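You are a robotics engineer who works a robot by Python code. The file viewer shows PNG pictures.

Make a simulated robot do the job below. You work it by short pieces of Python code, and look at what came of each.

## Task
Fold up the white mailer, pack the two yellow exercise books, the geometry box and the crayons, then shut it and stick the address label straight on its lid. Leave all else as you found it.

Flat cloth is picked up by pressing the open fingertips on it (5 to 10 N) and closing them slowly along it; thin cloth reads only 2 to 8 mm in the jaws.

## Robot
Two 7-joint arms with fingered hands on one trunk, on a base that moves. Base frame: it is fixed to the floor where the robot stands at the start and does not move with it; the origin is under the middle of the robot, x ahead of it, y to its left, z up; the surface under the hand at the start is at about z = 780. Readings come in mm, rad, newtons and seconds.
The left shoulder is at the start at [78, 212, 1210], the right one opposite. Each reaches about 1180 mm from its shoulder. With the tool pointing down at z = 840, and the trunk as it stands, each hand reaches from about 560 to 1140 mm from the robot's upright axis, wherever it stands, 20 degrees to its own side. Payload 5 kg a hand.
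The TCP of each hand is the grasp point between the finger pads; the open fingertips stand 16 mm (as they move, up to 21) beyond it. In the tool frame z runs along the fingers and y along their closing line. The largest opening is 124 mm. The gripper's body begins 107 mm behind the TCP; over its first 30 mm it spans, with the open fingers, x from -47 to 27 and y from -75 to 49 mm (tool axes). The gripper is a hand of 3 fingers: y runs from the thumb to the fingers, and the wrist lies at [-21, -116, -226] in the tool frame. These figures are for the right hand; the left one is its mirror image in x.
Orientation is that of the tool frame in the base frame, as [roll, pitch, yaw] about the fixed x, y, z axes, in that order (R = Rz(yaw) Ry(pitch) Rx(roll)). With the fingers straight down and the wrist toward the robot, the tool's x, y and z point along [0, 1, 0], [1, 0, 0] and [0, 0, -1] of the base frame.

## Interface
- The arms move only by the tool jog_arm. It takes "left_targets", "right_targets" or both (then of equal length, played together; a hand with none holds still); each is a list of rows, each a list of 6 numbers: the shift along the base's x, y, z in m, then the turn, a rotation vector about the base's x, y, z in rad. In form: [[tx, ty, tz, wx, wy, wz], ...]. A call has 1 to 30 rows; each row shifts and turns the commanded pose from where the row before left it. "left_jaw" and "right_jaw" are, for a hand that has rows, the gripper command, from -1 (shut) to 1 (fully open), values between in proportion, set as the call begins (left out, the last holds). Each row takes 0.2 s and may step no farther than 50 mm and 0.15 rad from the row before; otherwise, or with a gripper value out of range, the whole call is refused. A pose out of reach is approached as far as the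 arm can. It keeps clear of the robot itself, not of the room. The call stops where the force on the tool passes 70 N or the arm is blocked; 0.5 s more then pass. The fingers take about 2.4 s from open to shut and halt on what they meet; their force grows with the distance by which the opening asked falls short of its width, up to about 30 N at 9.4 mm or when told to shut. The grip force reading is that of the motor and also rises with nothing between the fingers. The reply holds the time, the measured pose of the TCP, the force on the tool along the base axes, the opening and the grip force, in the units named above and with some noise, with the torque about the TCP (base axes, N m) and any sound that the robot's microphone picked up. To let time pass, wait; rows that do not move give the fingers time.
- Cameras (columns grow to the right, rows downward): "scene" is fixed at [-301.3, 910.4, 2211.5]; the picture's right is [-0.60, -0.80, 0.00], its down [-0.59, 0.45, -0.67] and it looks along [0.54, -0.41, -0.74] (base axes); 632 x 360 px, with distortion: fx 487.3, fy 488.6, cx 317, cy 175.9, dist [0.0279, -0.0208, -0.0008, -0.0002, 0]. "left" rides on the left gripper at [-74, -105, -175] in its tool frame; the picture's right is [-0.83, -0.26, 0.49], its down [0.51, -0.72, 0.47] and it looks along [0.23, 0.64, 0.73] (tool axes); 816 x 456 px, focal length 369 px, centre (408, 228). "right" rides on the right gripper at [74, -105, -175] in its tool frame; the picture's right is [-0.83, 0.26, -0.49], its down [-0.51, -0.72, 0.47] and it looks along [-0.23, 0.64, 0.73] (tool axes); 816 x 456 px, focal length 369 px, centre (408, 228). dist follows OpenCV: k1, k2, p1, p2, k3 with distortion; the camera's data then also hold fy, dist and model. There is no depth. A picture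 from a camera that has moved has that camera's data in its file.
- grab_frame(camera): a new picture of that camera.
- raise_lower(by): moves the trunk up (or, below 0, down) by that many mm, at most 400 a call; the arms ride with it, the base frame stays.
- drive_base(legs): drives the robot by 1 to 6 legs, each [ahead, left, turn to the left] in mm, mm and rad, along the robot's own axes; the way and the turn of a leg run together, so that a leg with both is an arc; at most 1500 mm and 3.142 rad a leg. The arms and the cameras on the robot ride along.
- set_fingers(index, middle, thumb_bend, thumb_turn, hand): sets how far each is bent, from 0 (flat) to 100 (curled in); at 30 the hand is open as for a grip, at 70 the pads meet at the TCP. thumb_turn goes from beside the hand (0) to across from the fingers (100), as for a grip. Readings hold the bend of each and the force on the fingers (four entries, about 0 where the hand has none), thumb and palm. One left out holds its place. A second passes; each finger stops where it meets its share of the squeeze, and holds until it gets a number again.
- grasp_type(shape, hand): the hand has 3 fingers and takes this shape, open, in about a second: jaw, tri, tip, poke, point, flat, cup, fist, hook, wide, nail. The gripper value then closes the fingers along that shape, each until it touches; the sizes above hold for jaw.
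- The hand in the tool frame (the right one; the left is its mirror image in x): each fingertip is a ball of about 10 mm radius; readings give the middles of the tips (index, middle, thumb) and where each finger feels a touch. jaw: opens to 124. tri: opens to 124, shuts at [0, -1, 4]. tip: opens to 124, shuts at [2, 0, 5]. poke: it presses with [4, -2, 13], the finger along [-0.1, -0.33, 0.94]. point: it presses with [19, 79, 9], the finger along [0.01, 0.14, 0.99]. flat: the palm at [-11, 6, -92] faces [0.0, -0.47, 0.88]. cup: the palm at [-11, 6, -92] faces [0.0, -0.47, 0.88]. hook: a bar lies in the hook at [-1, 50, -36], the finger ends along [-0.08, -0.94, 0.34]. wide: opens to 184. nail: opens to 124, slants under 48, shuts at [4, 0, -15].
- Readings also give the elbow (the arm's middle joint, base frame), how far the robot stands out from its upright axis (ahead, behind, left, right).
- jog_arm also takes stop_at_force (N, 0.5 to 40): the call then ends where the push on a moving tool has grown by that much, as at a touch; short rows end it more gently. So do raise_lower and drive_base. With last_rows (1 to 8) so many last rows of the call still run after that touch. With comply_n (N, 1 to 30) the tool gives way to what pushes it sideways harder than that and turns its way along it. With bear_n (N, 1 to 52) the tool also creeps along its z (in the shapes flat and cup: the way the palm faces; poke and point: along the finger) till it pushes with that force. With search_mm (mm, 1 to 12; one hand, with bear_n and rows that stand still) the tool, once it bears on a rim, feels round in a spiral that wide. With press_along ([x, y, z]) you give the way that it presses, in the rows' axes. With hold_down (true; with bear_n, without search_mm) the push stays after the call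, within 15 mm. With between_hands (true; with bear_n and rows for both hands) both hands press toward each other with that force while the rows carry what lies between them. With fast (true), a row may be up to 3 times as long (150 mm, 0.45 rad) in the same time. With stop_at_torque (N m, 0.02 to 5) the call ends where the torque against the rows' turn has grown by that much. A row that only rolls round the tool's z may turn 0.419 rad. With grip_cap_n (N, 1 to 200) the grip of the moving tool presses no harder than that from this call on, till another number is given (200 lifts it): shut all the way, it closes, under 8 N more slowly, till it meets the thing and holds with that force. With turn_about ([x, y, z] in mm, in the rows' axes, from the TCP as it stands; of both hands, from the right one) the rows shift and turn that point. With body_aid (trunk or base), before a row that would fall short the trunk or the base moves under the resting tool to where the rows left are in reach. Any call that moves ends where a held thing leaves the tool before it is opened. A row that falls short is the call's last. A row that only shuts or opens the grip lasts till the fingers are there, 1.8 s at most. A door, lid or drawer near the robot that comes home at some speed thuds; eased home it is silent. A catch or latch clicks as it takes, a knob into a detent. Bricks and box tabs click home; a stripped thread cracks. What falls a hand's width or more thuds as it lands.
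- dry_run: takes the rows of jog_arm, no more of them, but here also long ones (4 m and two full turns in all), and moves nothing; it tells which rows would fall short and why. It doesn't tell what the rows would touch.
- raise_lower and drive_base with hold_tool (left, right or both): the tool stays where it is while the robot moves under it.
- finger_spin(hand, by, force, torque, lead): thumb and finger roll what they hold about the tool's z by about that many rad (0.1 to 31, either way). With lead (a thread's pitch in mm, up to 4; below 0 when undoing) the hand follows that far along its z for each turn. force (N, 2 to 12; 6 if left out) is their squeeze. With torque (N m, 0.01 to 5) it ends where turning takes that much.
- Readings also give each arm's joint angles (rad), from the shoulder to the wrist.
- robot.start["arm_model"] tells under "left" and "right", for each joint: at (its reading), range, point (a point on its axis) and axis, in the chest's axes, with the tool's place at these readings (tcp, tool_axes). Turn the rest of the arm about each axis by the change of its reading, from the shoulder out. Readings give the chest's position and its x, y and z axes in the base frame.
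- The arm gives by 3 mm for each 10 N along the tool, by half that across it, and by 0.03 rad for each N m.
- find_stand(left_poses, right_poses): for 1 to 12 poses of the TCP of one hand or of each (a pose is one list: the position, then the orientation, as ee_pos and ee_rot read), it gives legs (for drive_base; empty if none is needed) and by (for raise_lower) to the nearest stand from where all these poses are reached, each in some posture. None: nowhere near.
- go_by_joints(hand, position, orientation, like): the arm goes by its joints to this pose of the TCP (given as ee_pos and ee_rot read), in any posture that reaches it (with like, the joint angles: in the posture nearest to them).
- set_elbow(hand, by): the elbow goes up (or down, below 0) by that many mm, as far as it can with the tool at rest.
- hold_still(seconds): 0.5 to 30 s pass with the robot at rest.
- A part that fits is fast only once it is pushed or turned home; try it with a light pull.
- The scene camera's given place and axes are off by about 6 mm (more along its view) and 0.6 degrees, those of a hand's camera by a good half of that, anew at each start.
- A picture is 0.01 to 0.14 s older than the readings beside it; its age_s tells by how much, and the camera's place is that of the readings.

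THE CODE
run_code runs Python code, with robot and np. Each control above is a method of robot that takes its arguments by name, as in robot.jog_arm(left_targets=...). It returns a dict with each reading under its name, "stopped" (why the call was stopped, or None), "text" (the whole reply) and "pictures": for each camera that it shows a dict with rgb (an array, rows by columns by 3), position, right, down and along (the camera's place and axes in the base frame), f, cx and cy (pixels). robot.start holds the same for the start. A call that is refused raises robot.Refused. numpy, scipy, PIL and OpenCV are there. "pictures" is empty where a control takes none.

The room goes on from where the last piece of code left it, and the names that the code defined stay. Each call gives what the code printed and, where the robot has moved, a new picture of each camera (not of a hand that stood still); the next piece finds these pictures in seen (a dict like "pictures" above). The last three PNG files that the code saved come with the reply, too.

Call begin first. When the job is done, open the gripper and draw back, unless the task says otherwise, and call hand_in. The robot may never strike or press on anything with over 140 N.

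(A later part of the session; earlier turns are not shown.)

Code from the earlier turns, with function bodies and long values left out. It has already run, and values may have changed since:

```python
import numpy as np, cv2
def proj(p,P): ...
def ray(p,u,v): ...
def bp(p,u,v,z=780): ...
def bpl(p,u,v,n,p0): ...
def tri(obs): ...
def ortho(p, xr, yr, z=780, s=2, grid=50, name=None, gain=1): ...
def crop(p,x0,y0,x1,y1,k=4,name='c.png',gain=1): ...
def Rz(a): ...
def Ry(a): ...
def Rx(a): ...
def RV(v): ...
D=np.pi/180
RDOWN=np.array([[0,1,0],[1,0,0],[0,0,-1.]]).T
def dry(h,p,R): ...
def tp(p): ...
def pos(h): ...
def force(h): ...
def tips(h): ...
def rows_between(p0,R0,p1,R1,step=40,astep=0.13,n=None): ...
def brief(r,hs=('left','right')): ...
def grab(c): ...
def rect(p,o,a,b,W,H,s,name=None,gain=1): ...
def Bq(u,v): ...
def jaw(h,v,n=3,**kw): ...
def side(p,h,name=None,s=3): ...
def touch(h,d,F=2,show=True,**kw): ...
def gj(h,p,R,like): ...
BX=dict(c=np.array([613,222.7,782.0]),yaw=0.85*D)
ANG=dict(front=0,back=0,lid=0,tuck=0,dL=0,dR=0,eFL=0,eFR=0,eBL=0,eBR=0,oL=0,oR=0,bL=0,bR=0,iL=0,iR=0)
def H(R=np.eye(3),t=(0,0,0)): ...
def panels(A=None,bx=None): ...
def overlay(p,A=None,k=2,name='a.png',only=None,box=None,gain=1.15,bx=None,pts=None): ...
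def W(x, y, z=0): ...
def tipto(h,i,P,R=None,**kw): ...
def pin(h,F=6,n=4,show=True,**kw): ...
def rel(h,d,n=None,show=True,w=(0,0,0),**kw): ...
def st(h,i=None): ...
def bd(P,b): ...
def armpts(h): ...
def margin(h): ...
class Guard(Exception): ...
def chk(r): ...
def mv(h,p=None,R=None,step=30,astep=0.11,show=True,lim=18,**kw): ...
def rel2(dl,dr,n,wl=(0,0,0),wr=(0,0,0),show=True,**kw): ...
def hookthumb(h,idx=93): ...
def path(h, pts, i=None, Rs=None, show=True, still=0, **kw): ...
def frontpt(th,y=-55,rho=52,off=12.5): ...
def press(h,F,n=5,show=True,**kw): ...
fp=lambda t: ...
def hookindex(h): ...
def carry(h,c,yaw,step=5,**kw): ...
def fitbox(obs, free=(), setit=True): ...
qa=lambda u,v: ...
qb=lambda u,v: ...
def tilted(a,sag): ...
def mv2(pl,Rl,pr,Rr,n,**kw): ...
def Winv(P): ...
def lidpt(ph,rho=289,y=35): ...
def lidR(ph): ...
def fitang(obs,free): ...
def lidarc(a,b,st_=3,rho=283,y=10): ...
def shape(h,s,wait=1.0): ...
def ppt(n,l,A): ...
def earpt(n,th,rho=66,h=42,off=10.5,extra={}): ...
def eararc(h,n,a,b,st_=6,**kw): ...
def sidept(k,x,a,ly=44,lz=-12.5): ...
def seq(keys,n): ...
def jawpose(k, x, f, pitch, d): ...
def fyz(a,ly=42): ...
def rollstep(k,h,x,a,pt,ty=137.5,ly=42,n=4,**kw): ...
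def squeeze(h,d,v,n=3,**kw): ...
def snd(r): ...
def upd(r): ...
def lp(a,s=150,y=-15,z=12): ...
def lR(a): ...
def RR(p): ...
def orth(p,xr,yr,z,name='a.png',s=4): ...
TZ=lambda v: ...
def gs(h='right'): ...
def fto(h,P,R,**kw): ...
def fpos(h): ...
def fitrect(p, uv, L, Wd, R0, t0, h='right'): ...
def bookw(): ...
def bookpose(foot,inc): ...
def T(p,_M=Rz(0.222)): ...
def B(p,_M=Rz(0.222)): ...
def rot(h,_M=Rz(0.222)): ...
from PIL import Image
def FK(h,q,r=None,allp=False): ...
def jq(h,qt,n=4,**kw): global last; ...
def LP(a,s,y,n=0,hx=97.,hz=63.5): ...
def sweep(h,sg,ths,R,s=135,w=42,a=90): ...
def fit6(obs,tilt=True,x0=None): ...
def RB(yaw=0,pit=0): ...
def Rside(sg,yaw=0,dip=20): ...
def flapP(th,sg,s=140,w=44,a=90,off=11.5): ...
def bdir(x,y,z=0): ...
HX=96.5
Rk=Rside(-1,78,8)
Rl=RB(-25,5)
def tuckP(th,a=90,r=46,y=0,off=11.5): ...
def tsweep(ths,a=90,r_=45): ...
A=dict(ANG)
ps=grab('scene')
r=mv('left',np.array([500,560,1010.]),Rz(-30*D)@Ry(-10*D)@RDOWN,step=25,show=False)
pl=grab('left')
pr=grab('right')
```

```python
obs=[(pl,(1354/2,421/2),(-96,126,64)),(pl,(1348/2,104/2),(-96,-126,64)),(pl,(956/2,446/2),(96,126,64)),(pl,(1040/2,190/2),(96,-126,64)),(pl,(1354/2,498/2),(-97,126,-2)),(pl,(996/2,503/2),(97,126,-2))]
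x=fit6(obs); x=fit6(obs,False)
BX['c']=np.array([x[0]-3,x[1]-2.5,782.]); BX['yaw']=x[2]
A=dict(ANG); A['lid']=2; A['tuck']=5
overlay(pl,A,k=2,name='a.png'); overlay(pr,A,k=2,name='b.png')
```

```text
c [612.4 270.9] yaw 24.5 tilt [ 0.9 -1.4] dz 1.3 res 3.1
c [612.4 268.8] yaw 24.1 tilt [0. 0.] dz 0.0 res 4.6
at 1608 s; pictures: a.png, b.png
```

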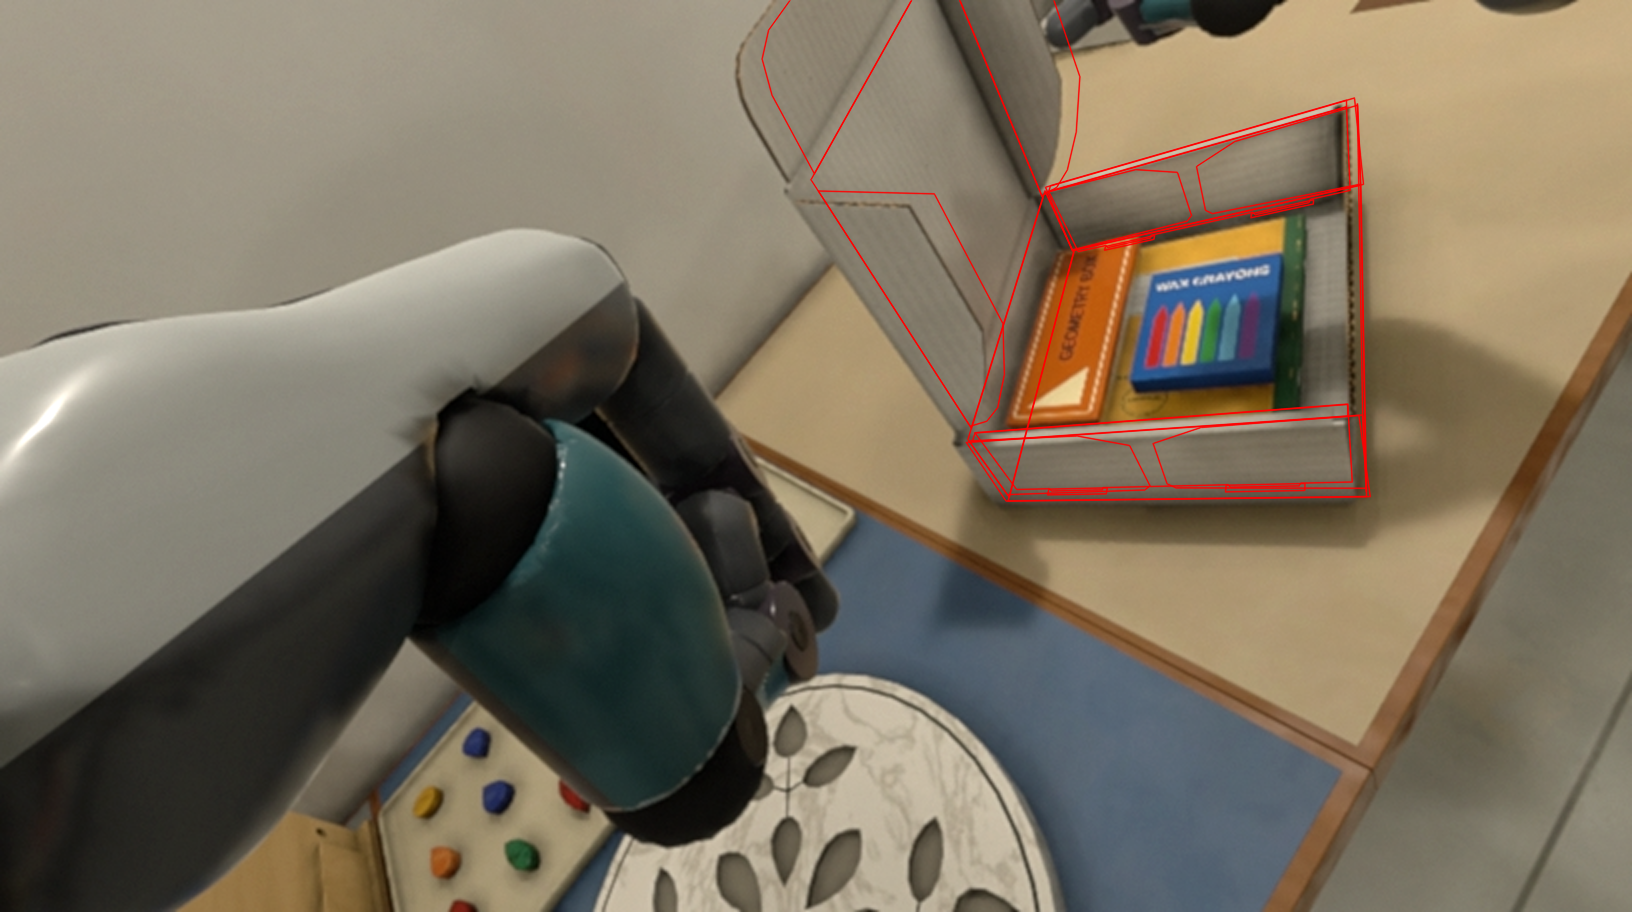

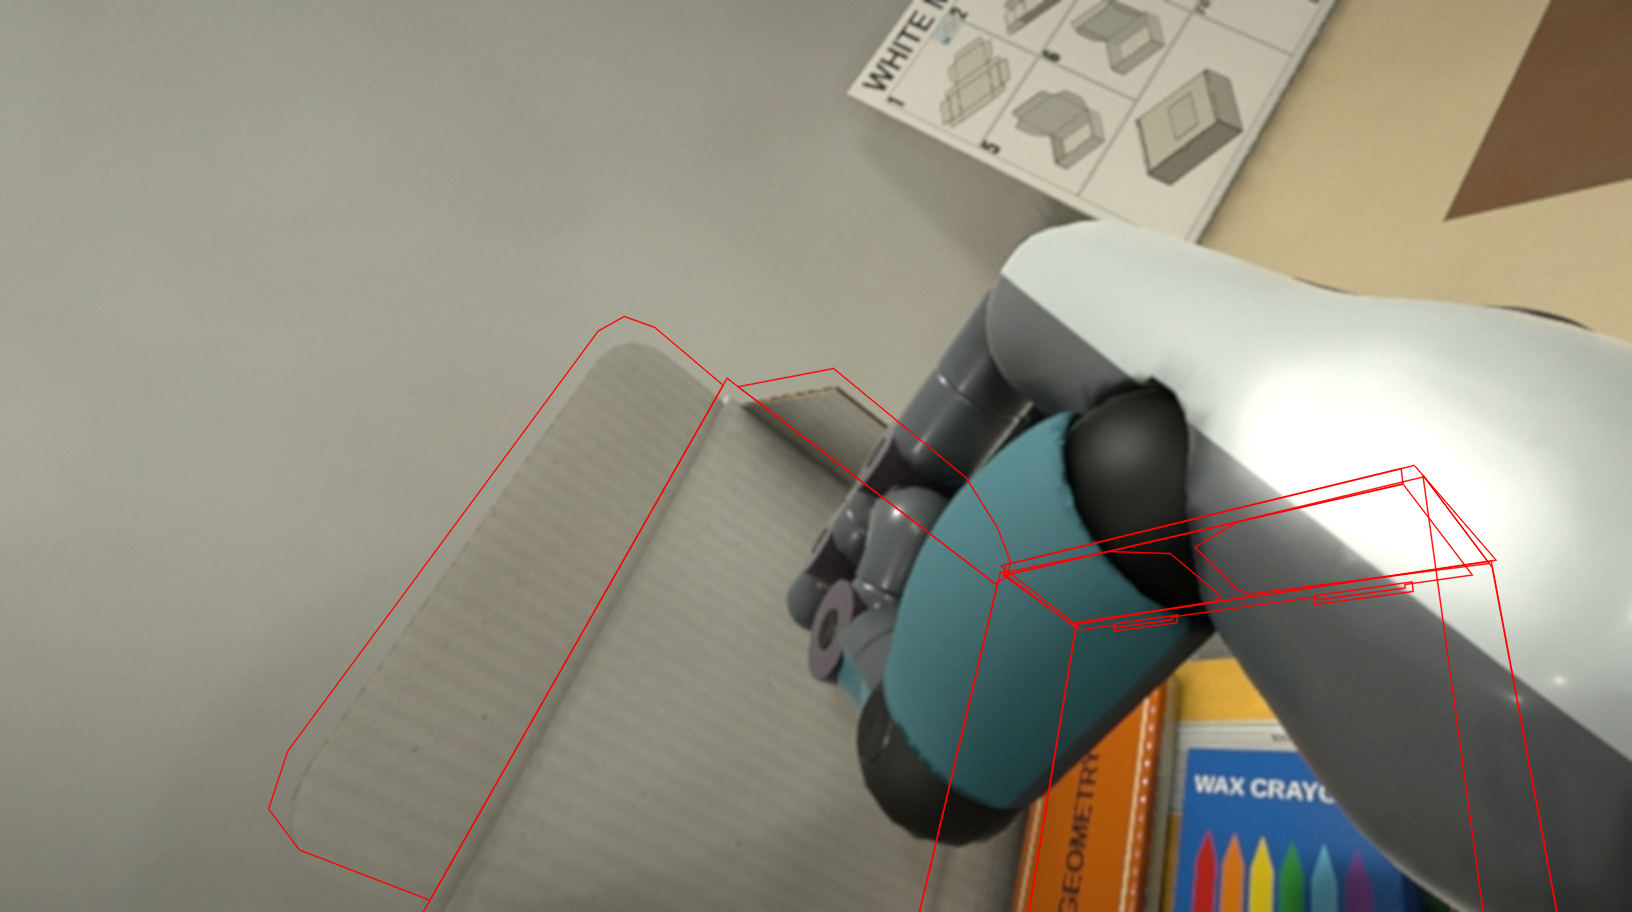

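```python
BX['c']=np.array([610.,268.,782.]); BX['yaw']=24*D
HX=98.
Rk=Rside(-1,78,10); Rl=RB(-28,3)
r=tipto('right',0,LP(90,170,0,40,hx=HX),Rk,step=15,show=False)
r=tipto('right',0,LP(104,171,0,12,hx=HX),Rk,step=6,stop_at_force=4)
r=mv('left',np.array([660,470,1140.]),RB(-45,0),step=25,show=False)
r=tipto('left',0,LP(104,290,0,-25,hx=HX),Rl,step=20); print(r['left_joint angles'])
pl=grab('left'); pr=grab('right'); A=dict(ANG); A['back']=87.5; A['lid']=-11.5; A['tuck']=3
overlay(pl,A,k=2,name='a.png'); overlay(pr,A,k=2,name='b.png')
```

```text
t=1612.8 stopped=None
 right: p=[ 721.2  317.4 1009.2] rv=[ 73.6 -37.6 -44.9] F=[-1.   0.  -0.3] w=0.0 gf=0.0 ff=[0.3, 0.1, 0.0, 0.1, 0.0, 0.0] elb=[113.  56. 884.]
  ! right_touch: [[7.7, 7.1, 15.8], -, -]
   margin 130 table
t=1617.4 stopped=None
 left: p=[ 786.8  350.  1124.1] rv=[ 0.4  3.3 -4.2] F=[ 0.  -0.4 -0.2] w=0.0 gf=0.0 ff=[0.0, 0.0, 0.1, 0.1, 0.0, 0.0] elb=[ 379.  684. 1254.]
   margin 287 wallB
[1.763, 0.307, -1.201, 1.225, 0.906, -1.398, 0.771]
at 1617 s; pictures: scene, right, left, a.png, b.png
```

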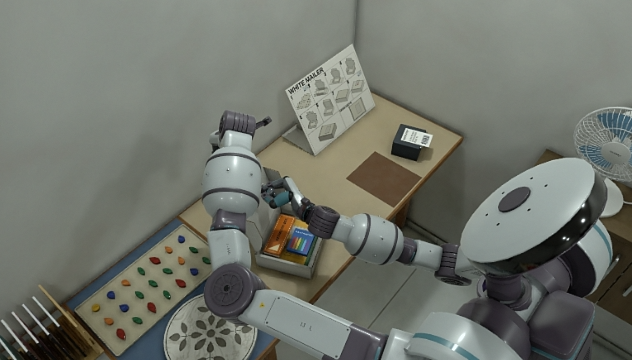

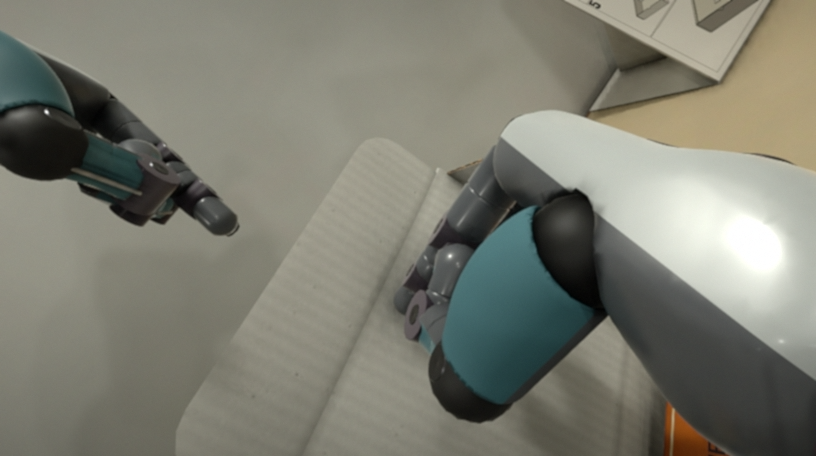

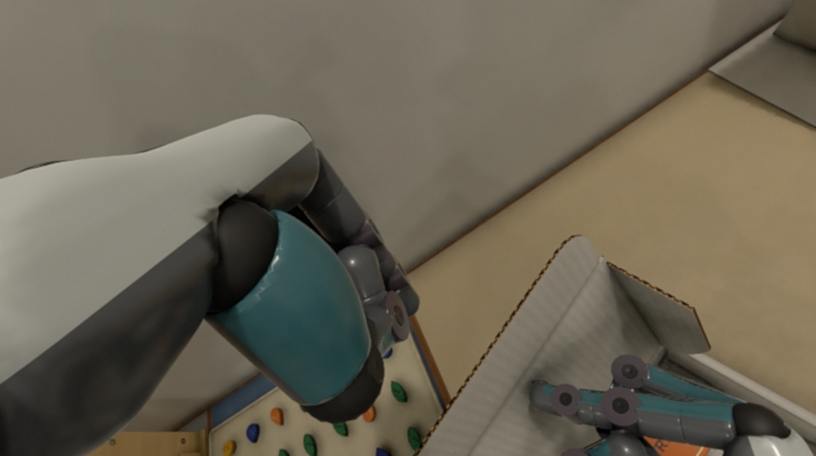

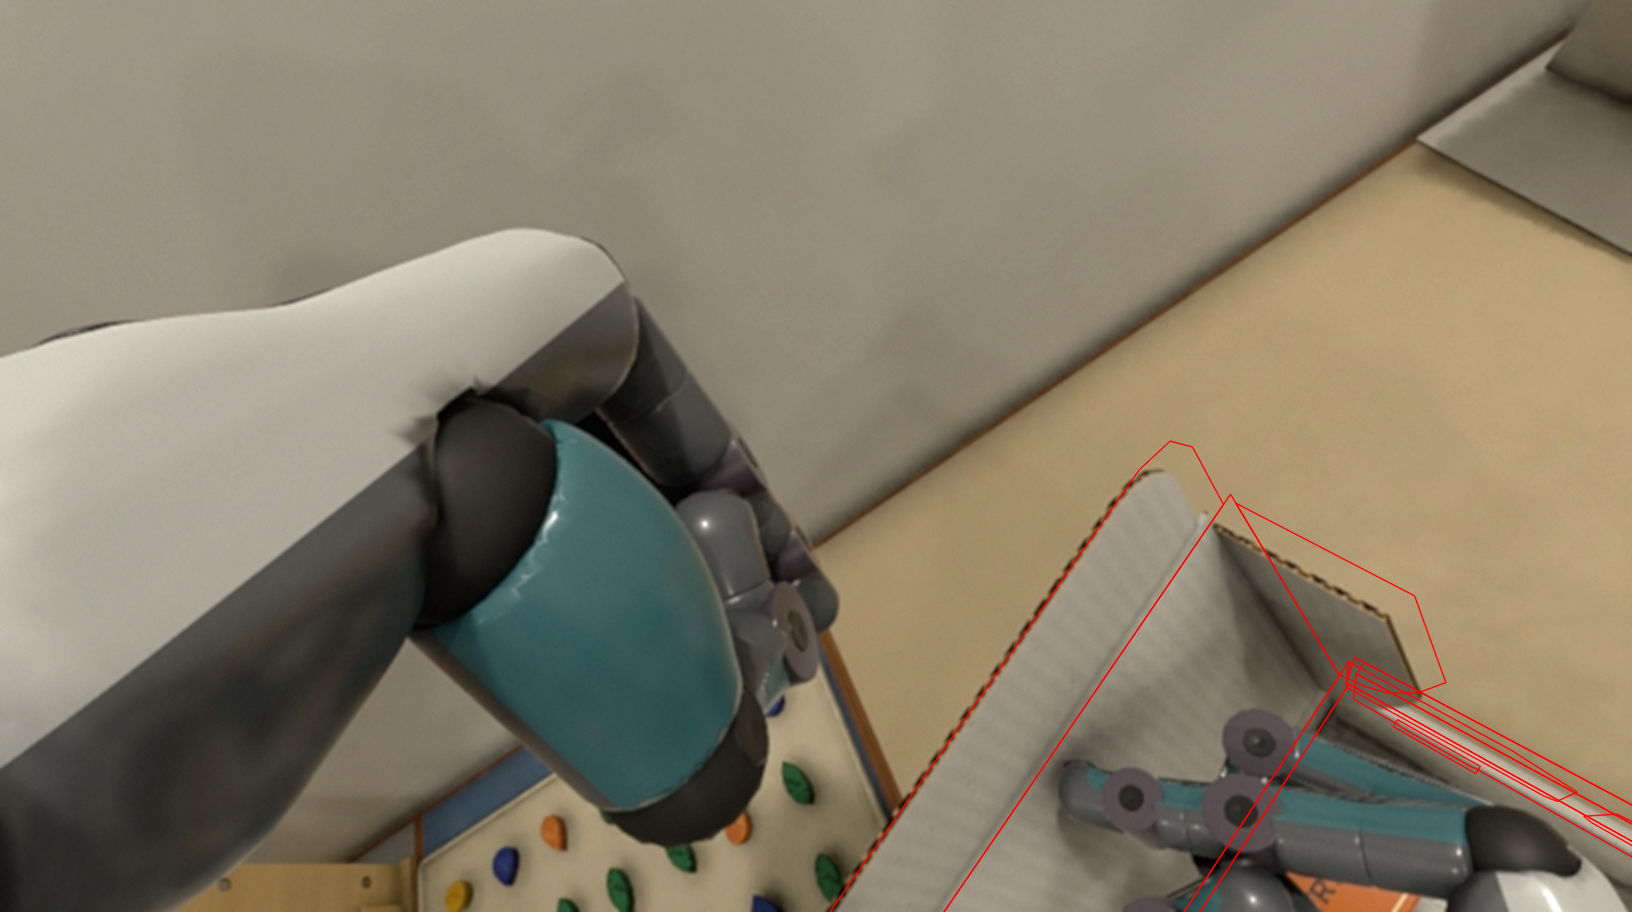

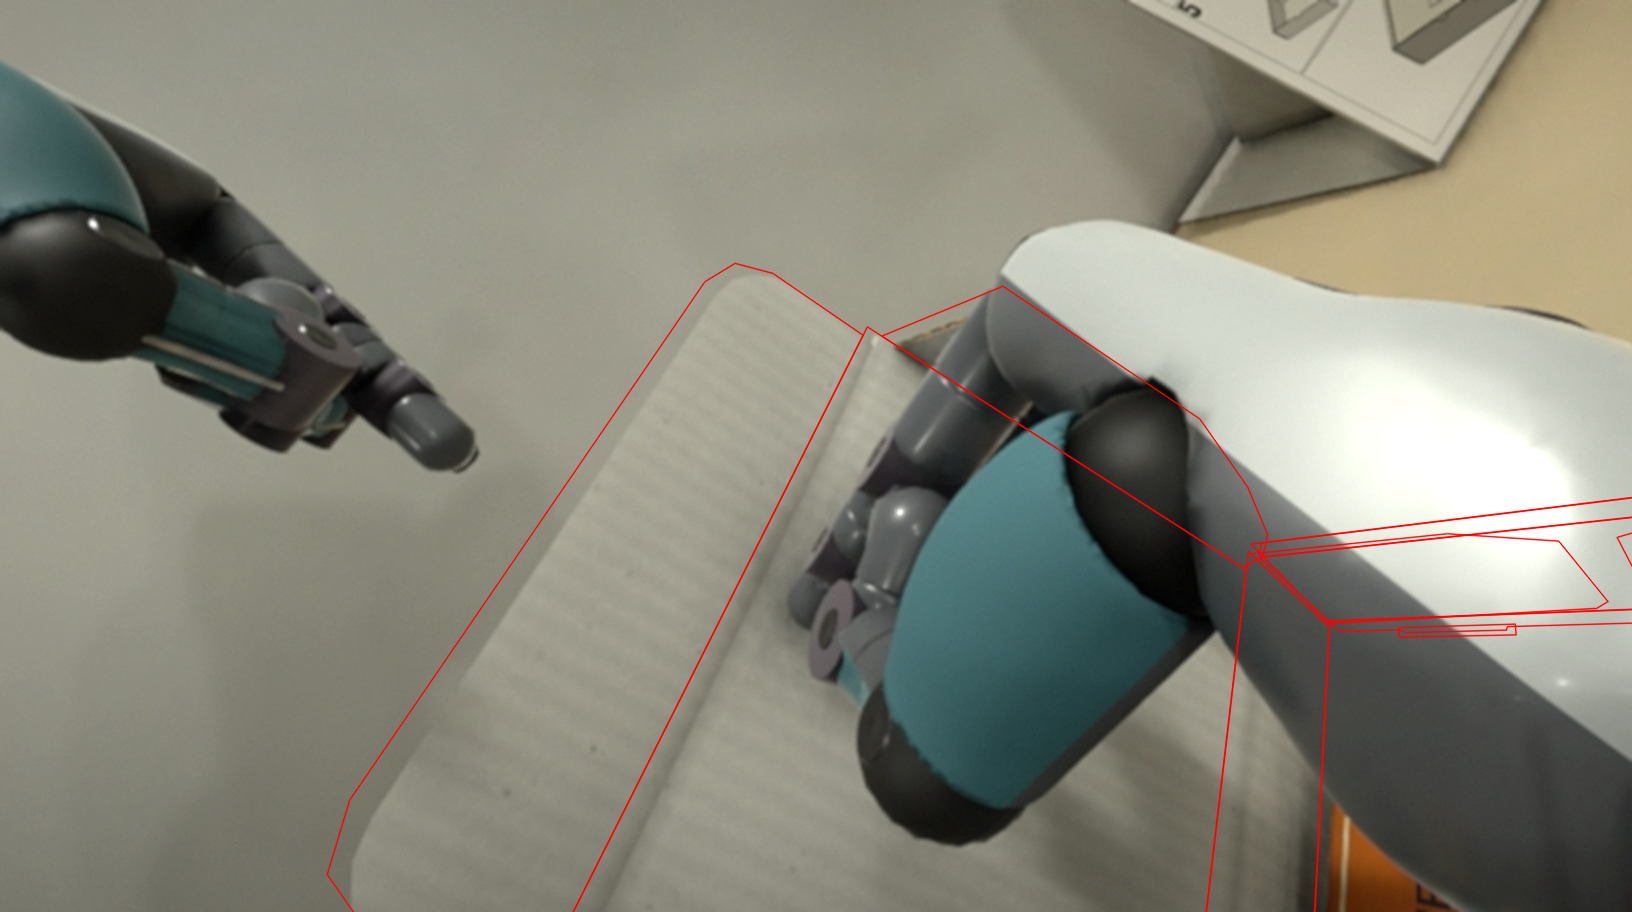

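```python
def tuckP(th,a=90,r=46,y=0,off=11.5):
    t=th*D
    return LP(a,186.5+r*np.cos(t)+off*np.sin(t),y,r*np.sin(t)-off*np.cos(t),hx=HX)
r=tipto('left',0,LP(104,236,0,-24,hx=HX),Rl,step=12,stop_at_force=3)
for th,rr in [(0,49),(12,45.5),(24,42),(36,38.5),(50,35)]:
    r=tsweep([th],104,rr)
pl=grab('left'); pr=grab('right'); A['tuck']=50
overlay(pl,A,k=2,name='a.png'); overlay(pr,A,k=2,name='b.png')
```

```text
t=1619.9 stopped=None
 left: p=[ 774.5  346.4 1072. ] rv=[ 0.1  2.6 -3.9] F=[ 0.6  0.1 -0.8] w=0.0 gf=0.1 ff=[0.1, 0.0, 0.0, 0.0, 0.0, 0.0] elb=[ 372.  693. 1226.]
  ! right_touch: [[8.0, 6.2, 15.1], -, -]
   margin 302 wallB
0 [164.7  -0.6 289.7] F [ 0.5 -0.1  0.1] ff 0.0 None | back [-1.4 -0.5  0.3] 0.5 None
12 [158.3   2.  288.5] F [1.  0.4 0. ] ff 1.4 [[-7.8, -4.1, 4.1], None, None] | back [-1.5 -1.1  0.2] 2.1 None
24 [148.7  -0.5 289.3] F [3.4 3.  2.1] ff 4.5 [[-8.3, -4.6, 4.9], None, None] | back [-4.6 -3.8  0.1] 5.3 None
36 [138.5   0.9 286. ] F [4.5 3.3 5.2] ff 6.9 [[-7.5, -4.6, 6.2], None, None] | back [-5.2 -5.4  1.6] 6.5 None
50 [129.3  -0.6 280.2] F [5.5 1.5 7.4] ff 7.5 [[-7.4, -5.0, 7.2], None, None] | back [-5.1 -1.9  0.6] 6.1 None
at 1625 s; pictures: scene, left, a.png, b.png
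```

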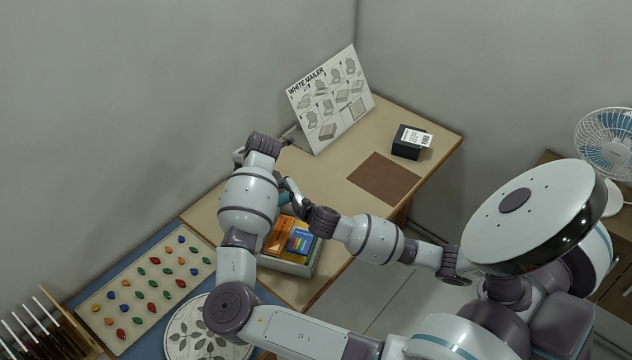

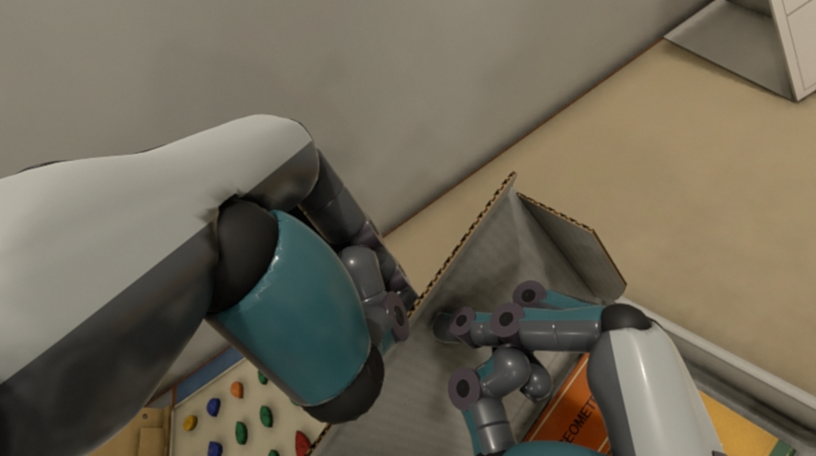

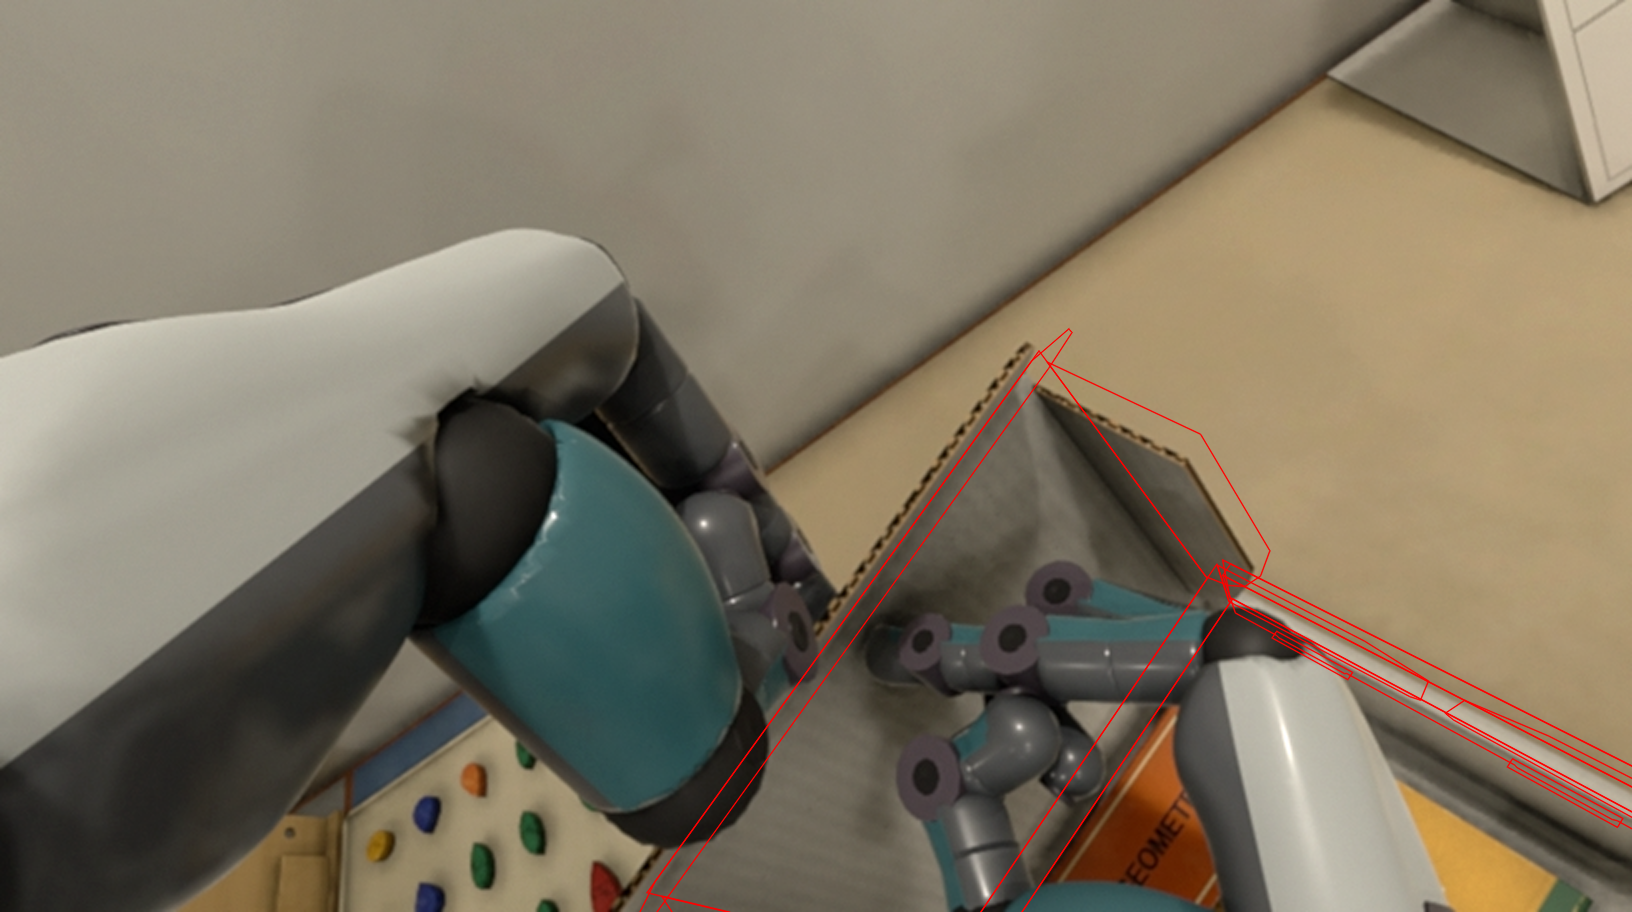

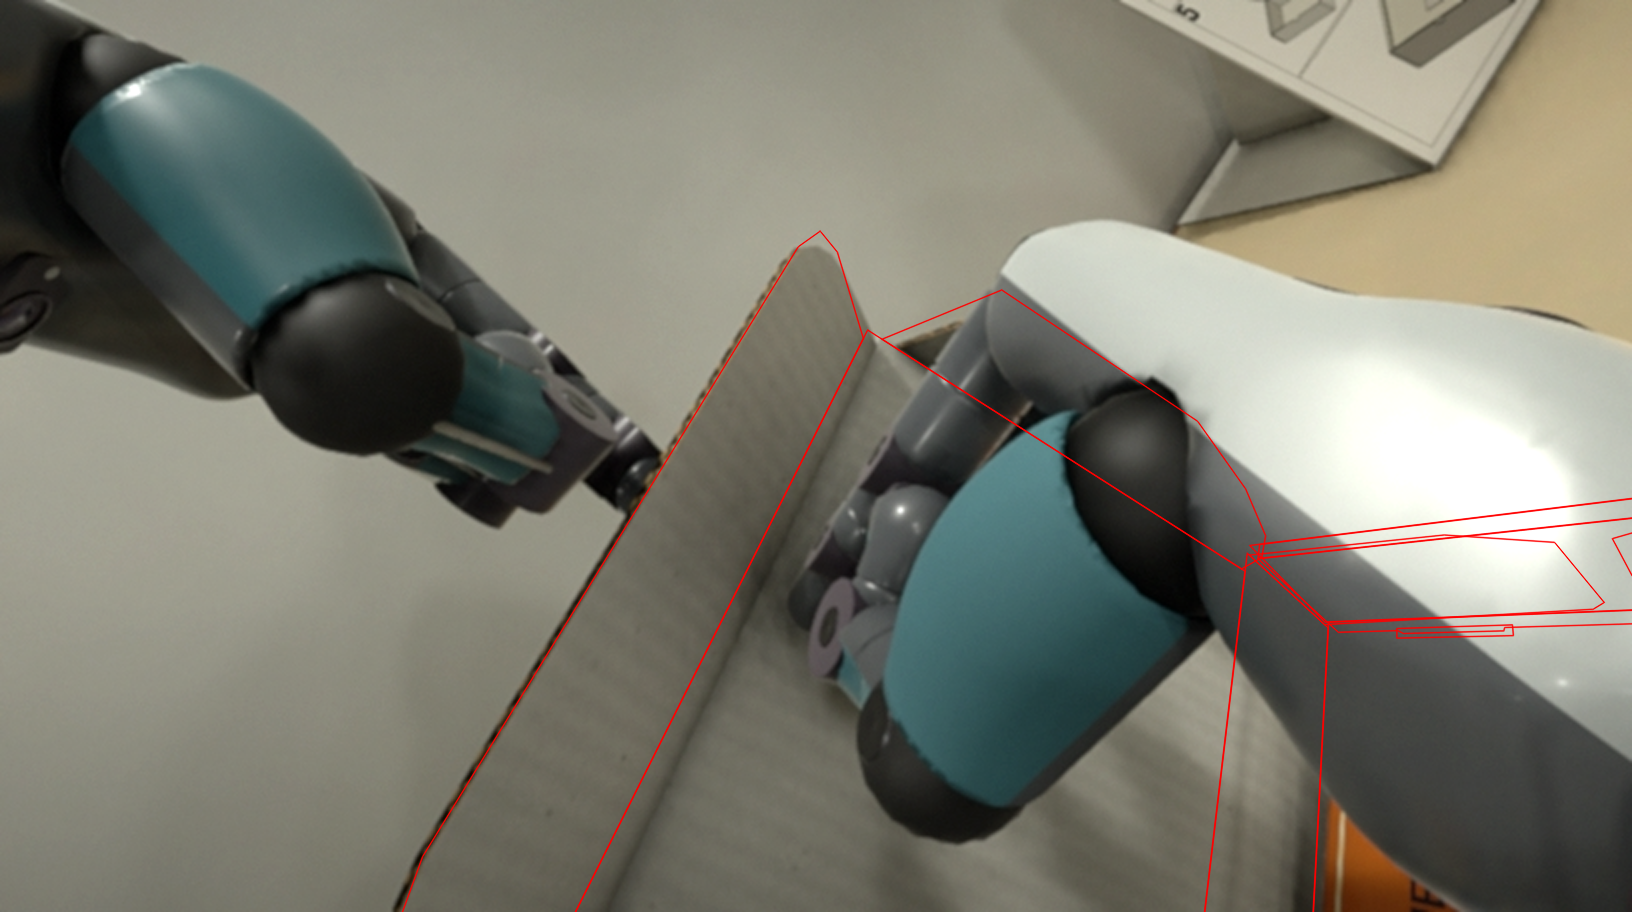

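```python
for th,rr in [(60,34),(70,33)]:
    r=tsweep([th],104,rr)
r=tipto('right',0,LP(104,145,0,12,hx=HX),Rk,step=5,show=False)
print(np.round(force('right'),1),np.round(force('left'),1))
for th,rr in [(80,33),(90,33),(102,34)]:
    r=tsweep([th],104,rr)
pl=grab('left'); pr=grab('right'); A['tuck']=98
overlay(pl,A,k=2,name='a.png'); overlay(pr,A,k=2,name='b.png')
```

```text
60 [125.4   0.4 277.5] F [4.5 0.9 6.4] ff 7.4 [[-6.8, -4.6, 8.0], None, None] | back [-3.9 -1.5  0.4] 4.9 None
70 [122.   -1.4 273.8] F [2.4 0.4 6.8] ff 7.3 [[-6.6, -4.7, 8.8], None, None] | back [-2.5 -0.3  0.4] 2.7 None
[-1.2 -0.7  1.4] [2.1 1.6 7.6]
80 [115.7  -1.1 268.4] F [1.8 1.4 8.8] ff 8.1 [[-7.5, 4.1, 14.3], None, None] | back [-1.3 -0.4  0.4] 1.7 None
90 [114.1   0.4 263.5] F [ 1.3 -0.7  9.4] ff 8.6 [[-8.3, 7.3, 13.6], None, None] | back [-1.3  0.2 -0.4] 0.9 None
102 [1.113e+02 2.000e-01 2.581e+02] F [1.9 1.8 7.7] ff 7.9 [[-8.5, 8.4, 14.7], None, None] | back [-3.5 -0.1  0.3] 2.8 None
at 1632 s; pictures: scene, right, left, a.png, b.png
```

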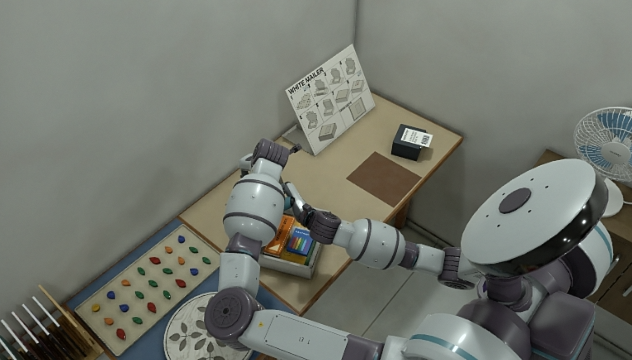

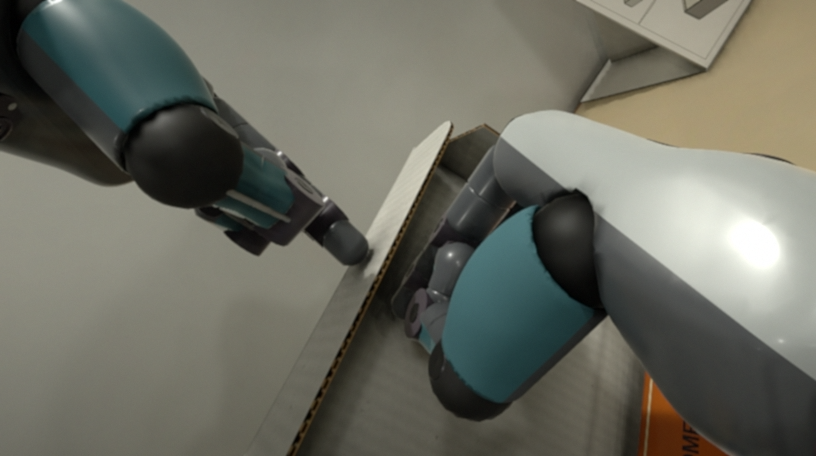

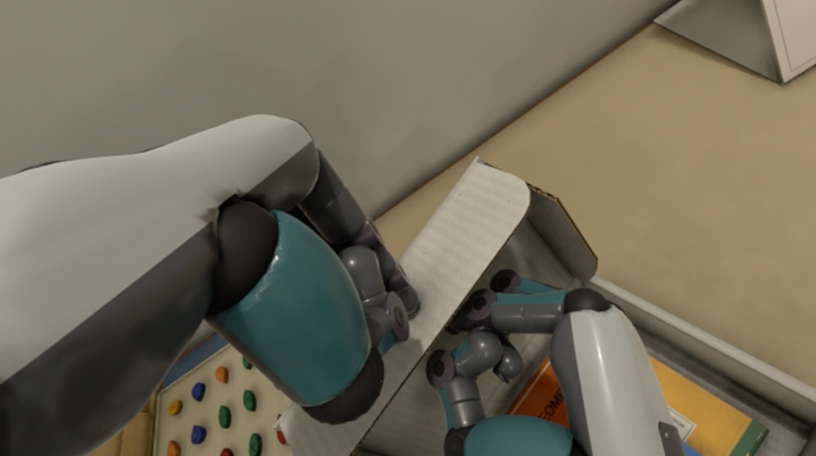

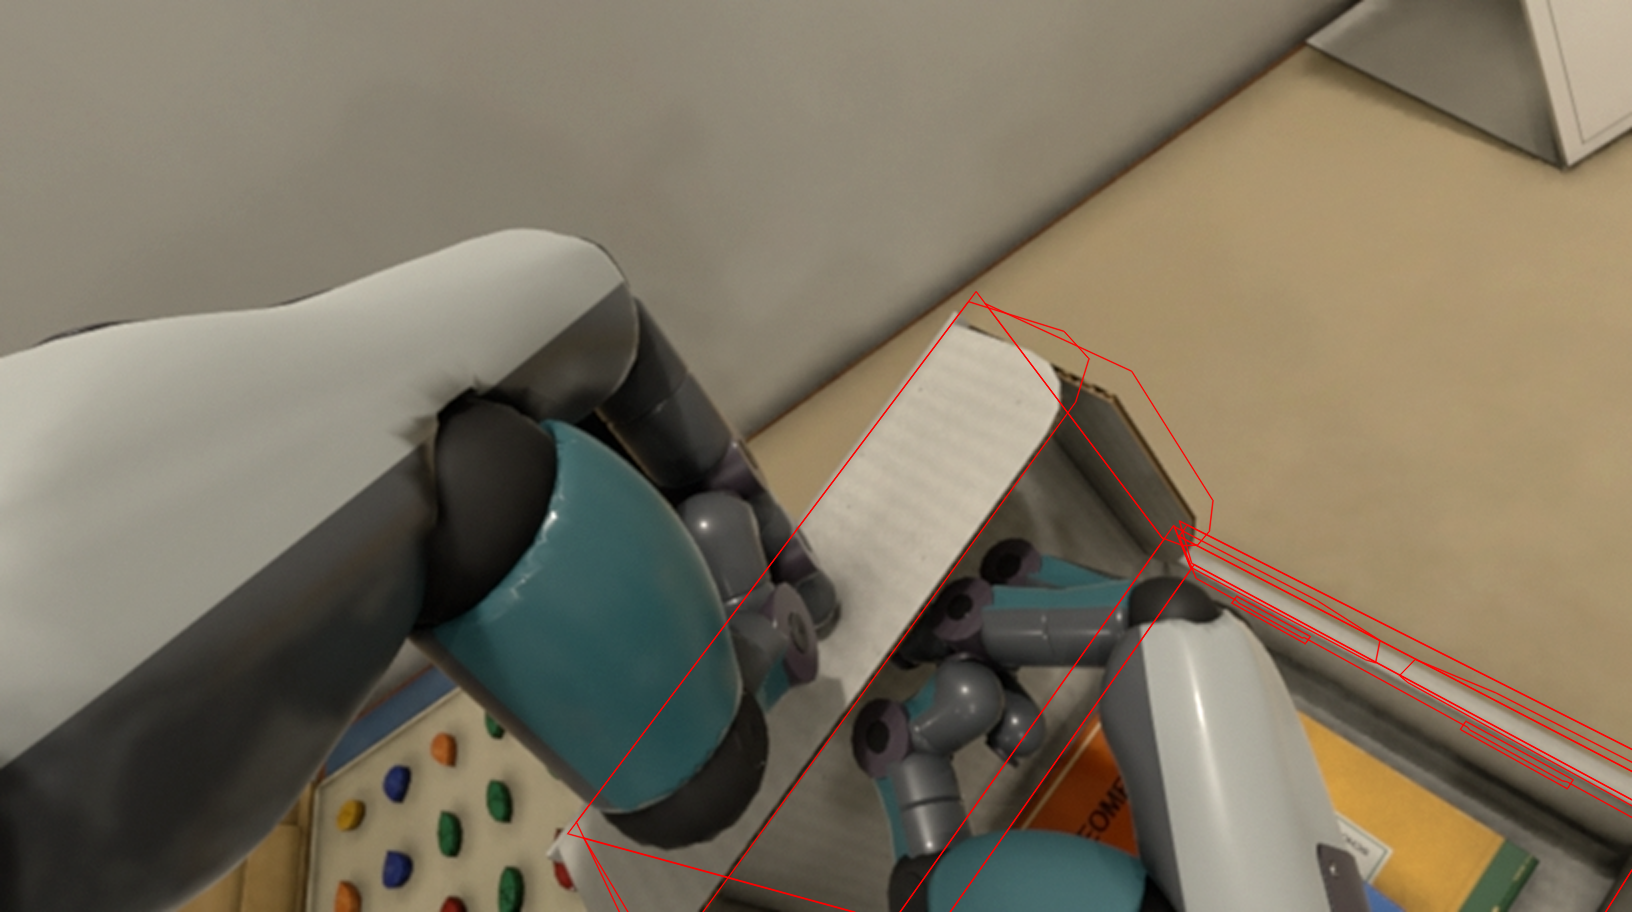

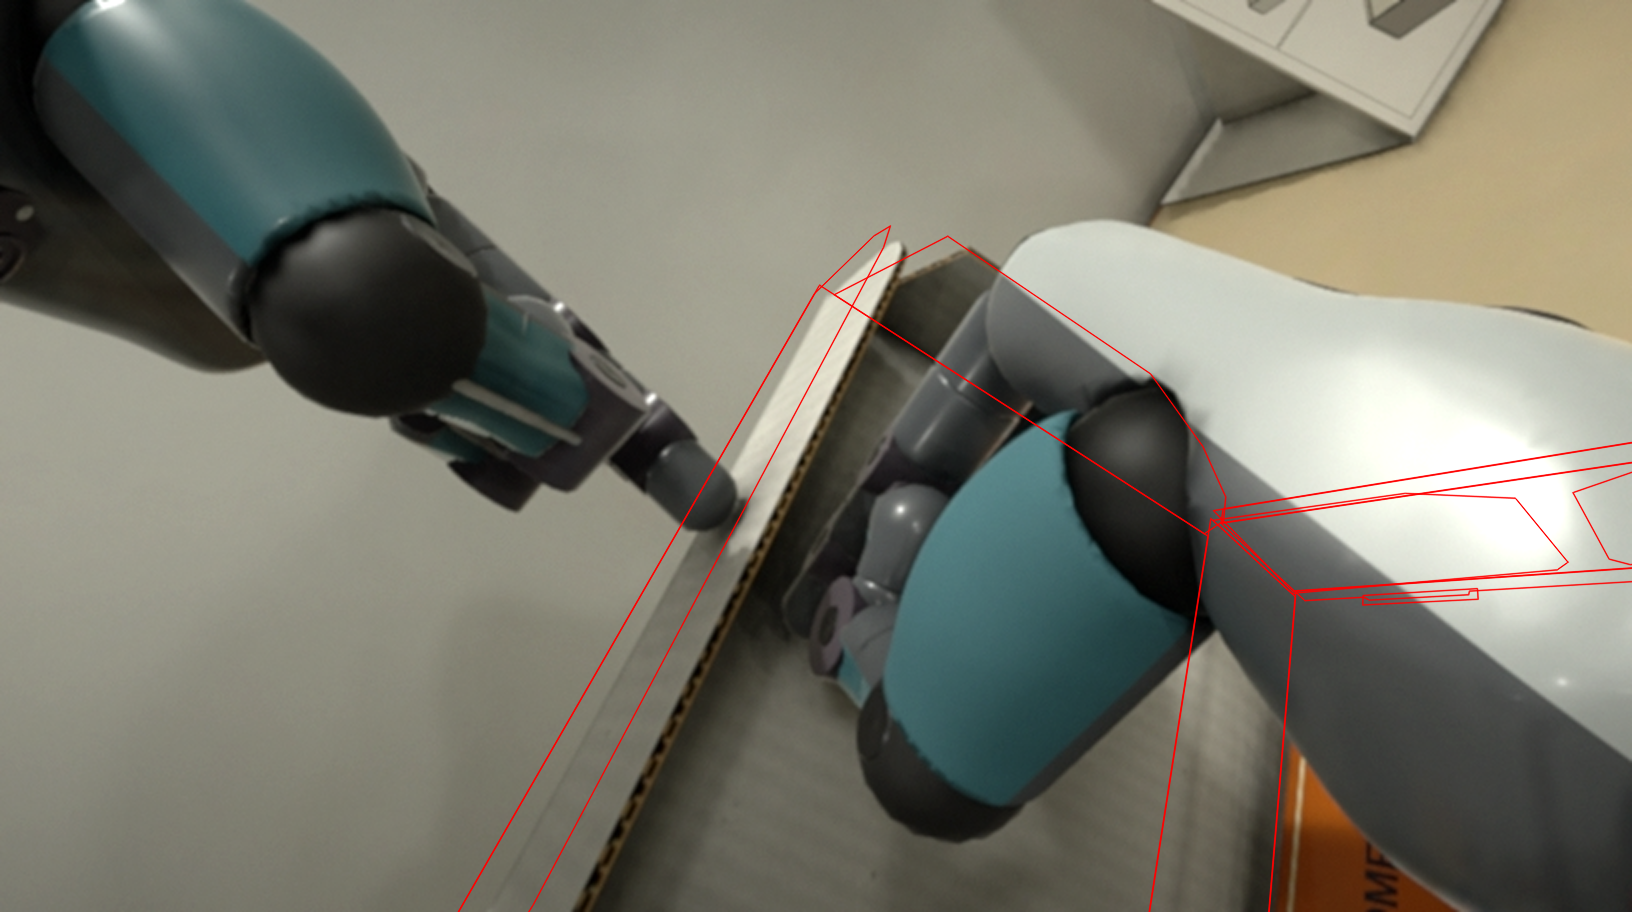

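```python
last=robot.hold_still(seconds=0.7); upd(last)
r=tsweep([85,70,55],104,34)
r=tipto('left',0,LP(104,250,0,-10,hx=HX),Rl,step=8,show=False)
r=rel('right',bdir(-60,0,-10),5,show=False)
r=tipto('right',0,W(-110,-150,200),Rside(-1,45,30),step=20,astep=0.08); print(r['right_joint angles'])
Rb=RB(-85,0)
r=tipto('left',0,LP(104,235,0,-60,hx=HX),Rb,step=12,astep=0.08); print(r['left_joint angles'])
pl=grab('left'); pr=grab('right'); A['tuck']=65; A['lid']=-5
overlay(pl,A,k=2,name='a.png'); overlay(pr,A,k=2,name='b.png')
```

```text
85 [113.   -0.6 263.5] F [1.9 0.3 2.1] ff 3.1 [[-6.8, 9.9, 15.4], None, None] | back [-2.1  0.2  1.2] 3.2 None
70 [121.1   0.8 272.8] F [ 0.7 -0.3  0.2] ff 0.5 [[-6.0, -0.7, 11.7], None, None] | back [ 0.  -0.4  0.6] 0.8 None
55 [125.9   3.3 278.2] F [-0.4 -0.1  0.7] ff 0.1 None | back [-0.6 -0.7 -1. ] 0.4 None
t=1644.7 stopped=None
 right: p=[566.7  80.4 978.6] rv=[ 59.4 -10.9 -18.8] F=[ 0.4 -0.7  0.2] w=0.0 gf=0.1 ff=[0.1, 0.0, 0.0, 0.0, 0.1, 0.0] elb=[  22. -301. 1181.]
   margin 44 fan
[0.899, 1.271, -0.927, 1.967, 0.588, -0.244, 1.89]
t=1647.8 stopped=None
 left: p=[ 808.8  356.7 1064.6] rv=[  0.3  -0.2 -61.3] F=[ 0.1 -0.2  0.4] w=0.0 gf=0.1 ff=[0.0, 0.0, 0.0, 0.1, 0.0, 0.1] elb=[ 379.  662. 1223.]
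   margin 203 wallB
[1.686, 0.262, -1.073, 0.894, 1.454, -1.199, -0.569]
at 1648 s; pictures: scene, right, left, a.png, b.png
```

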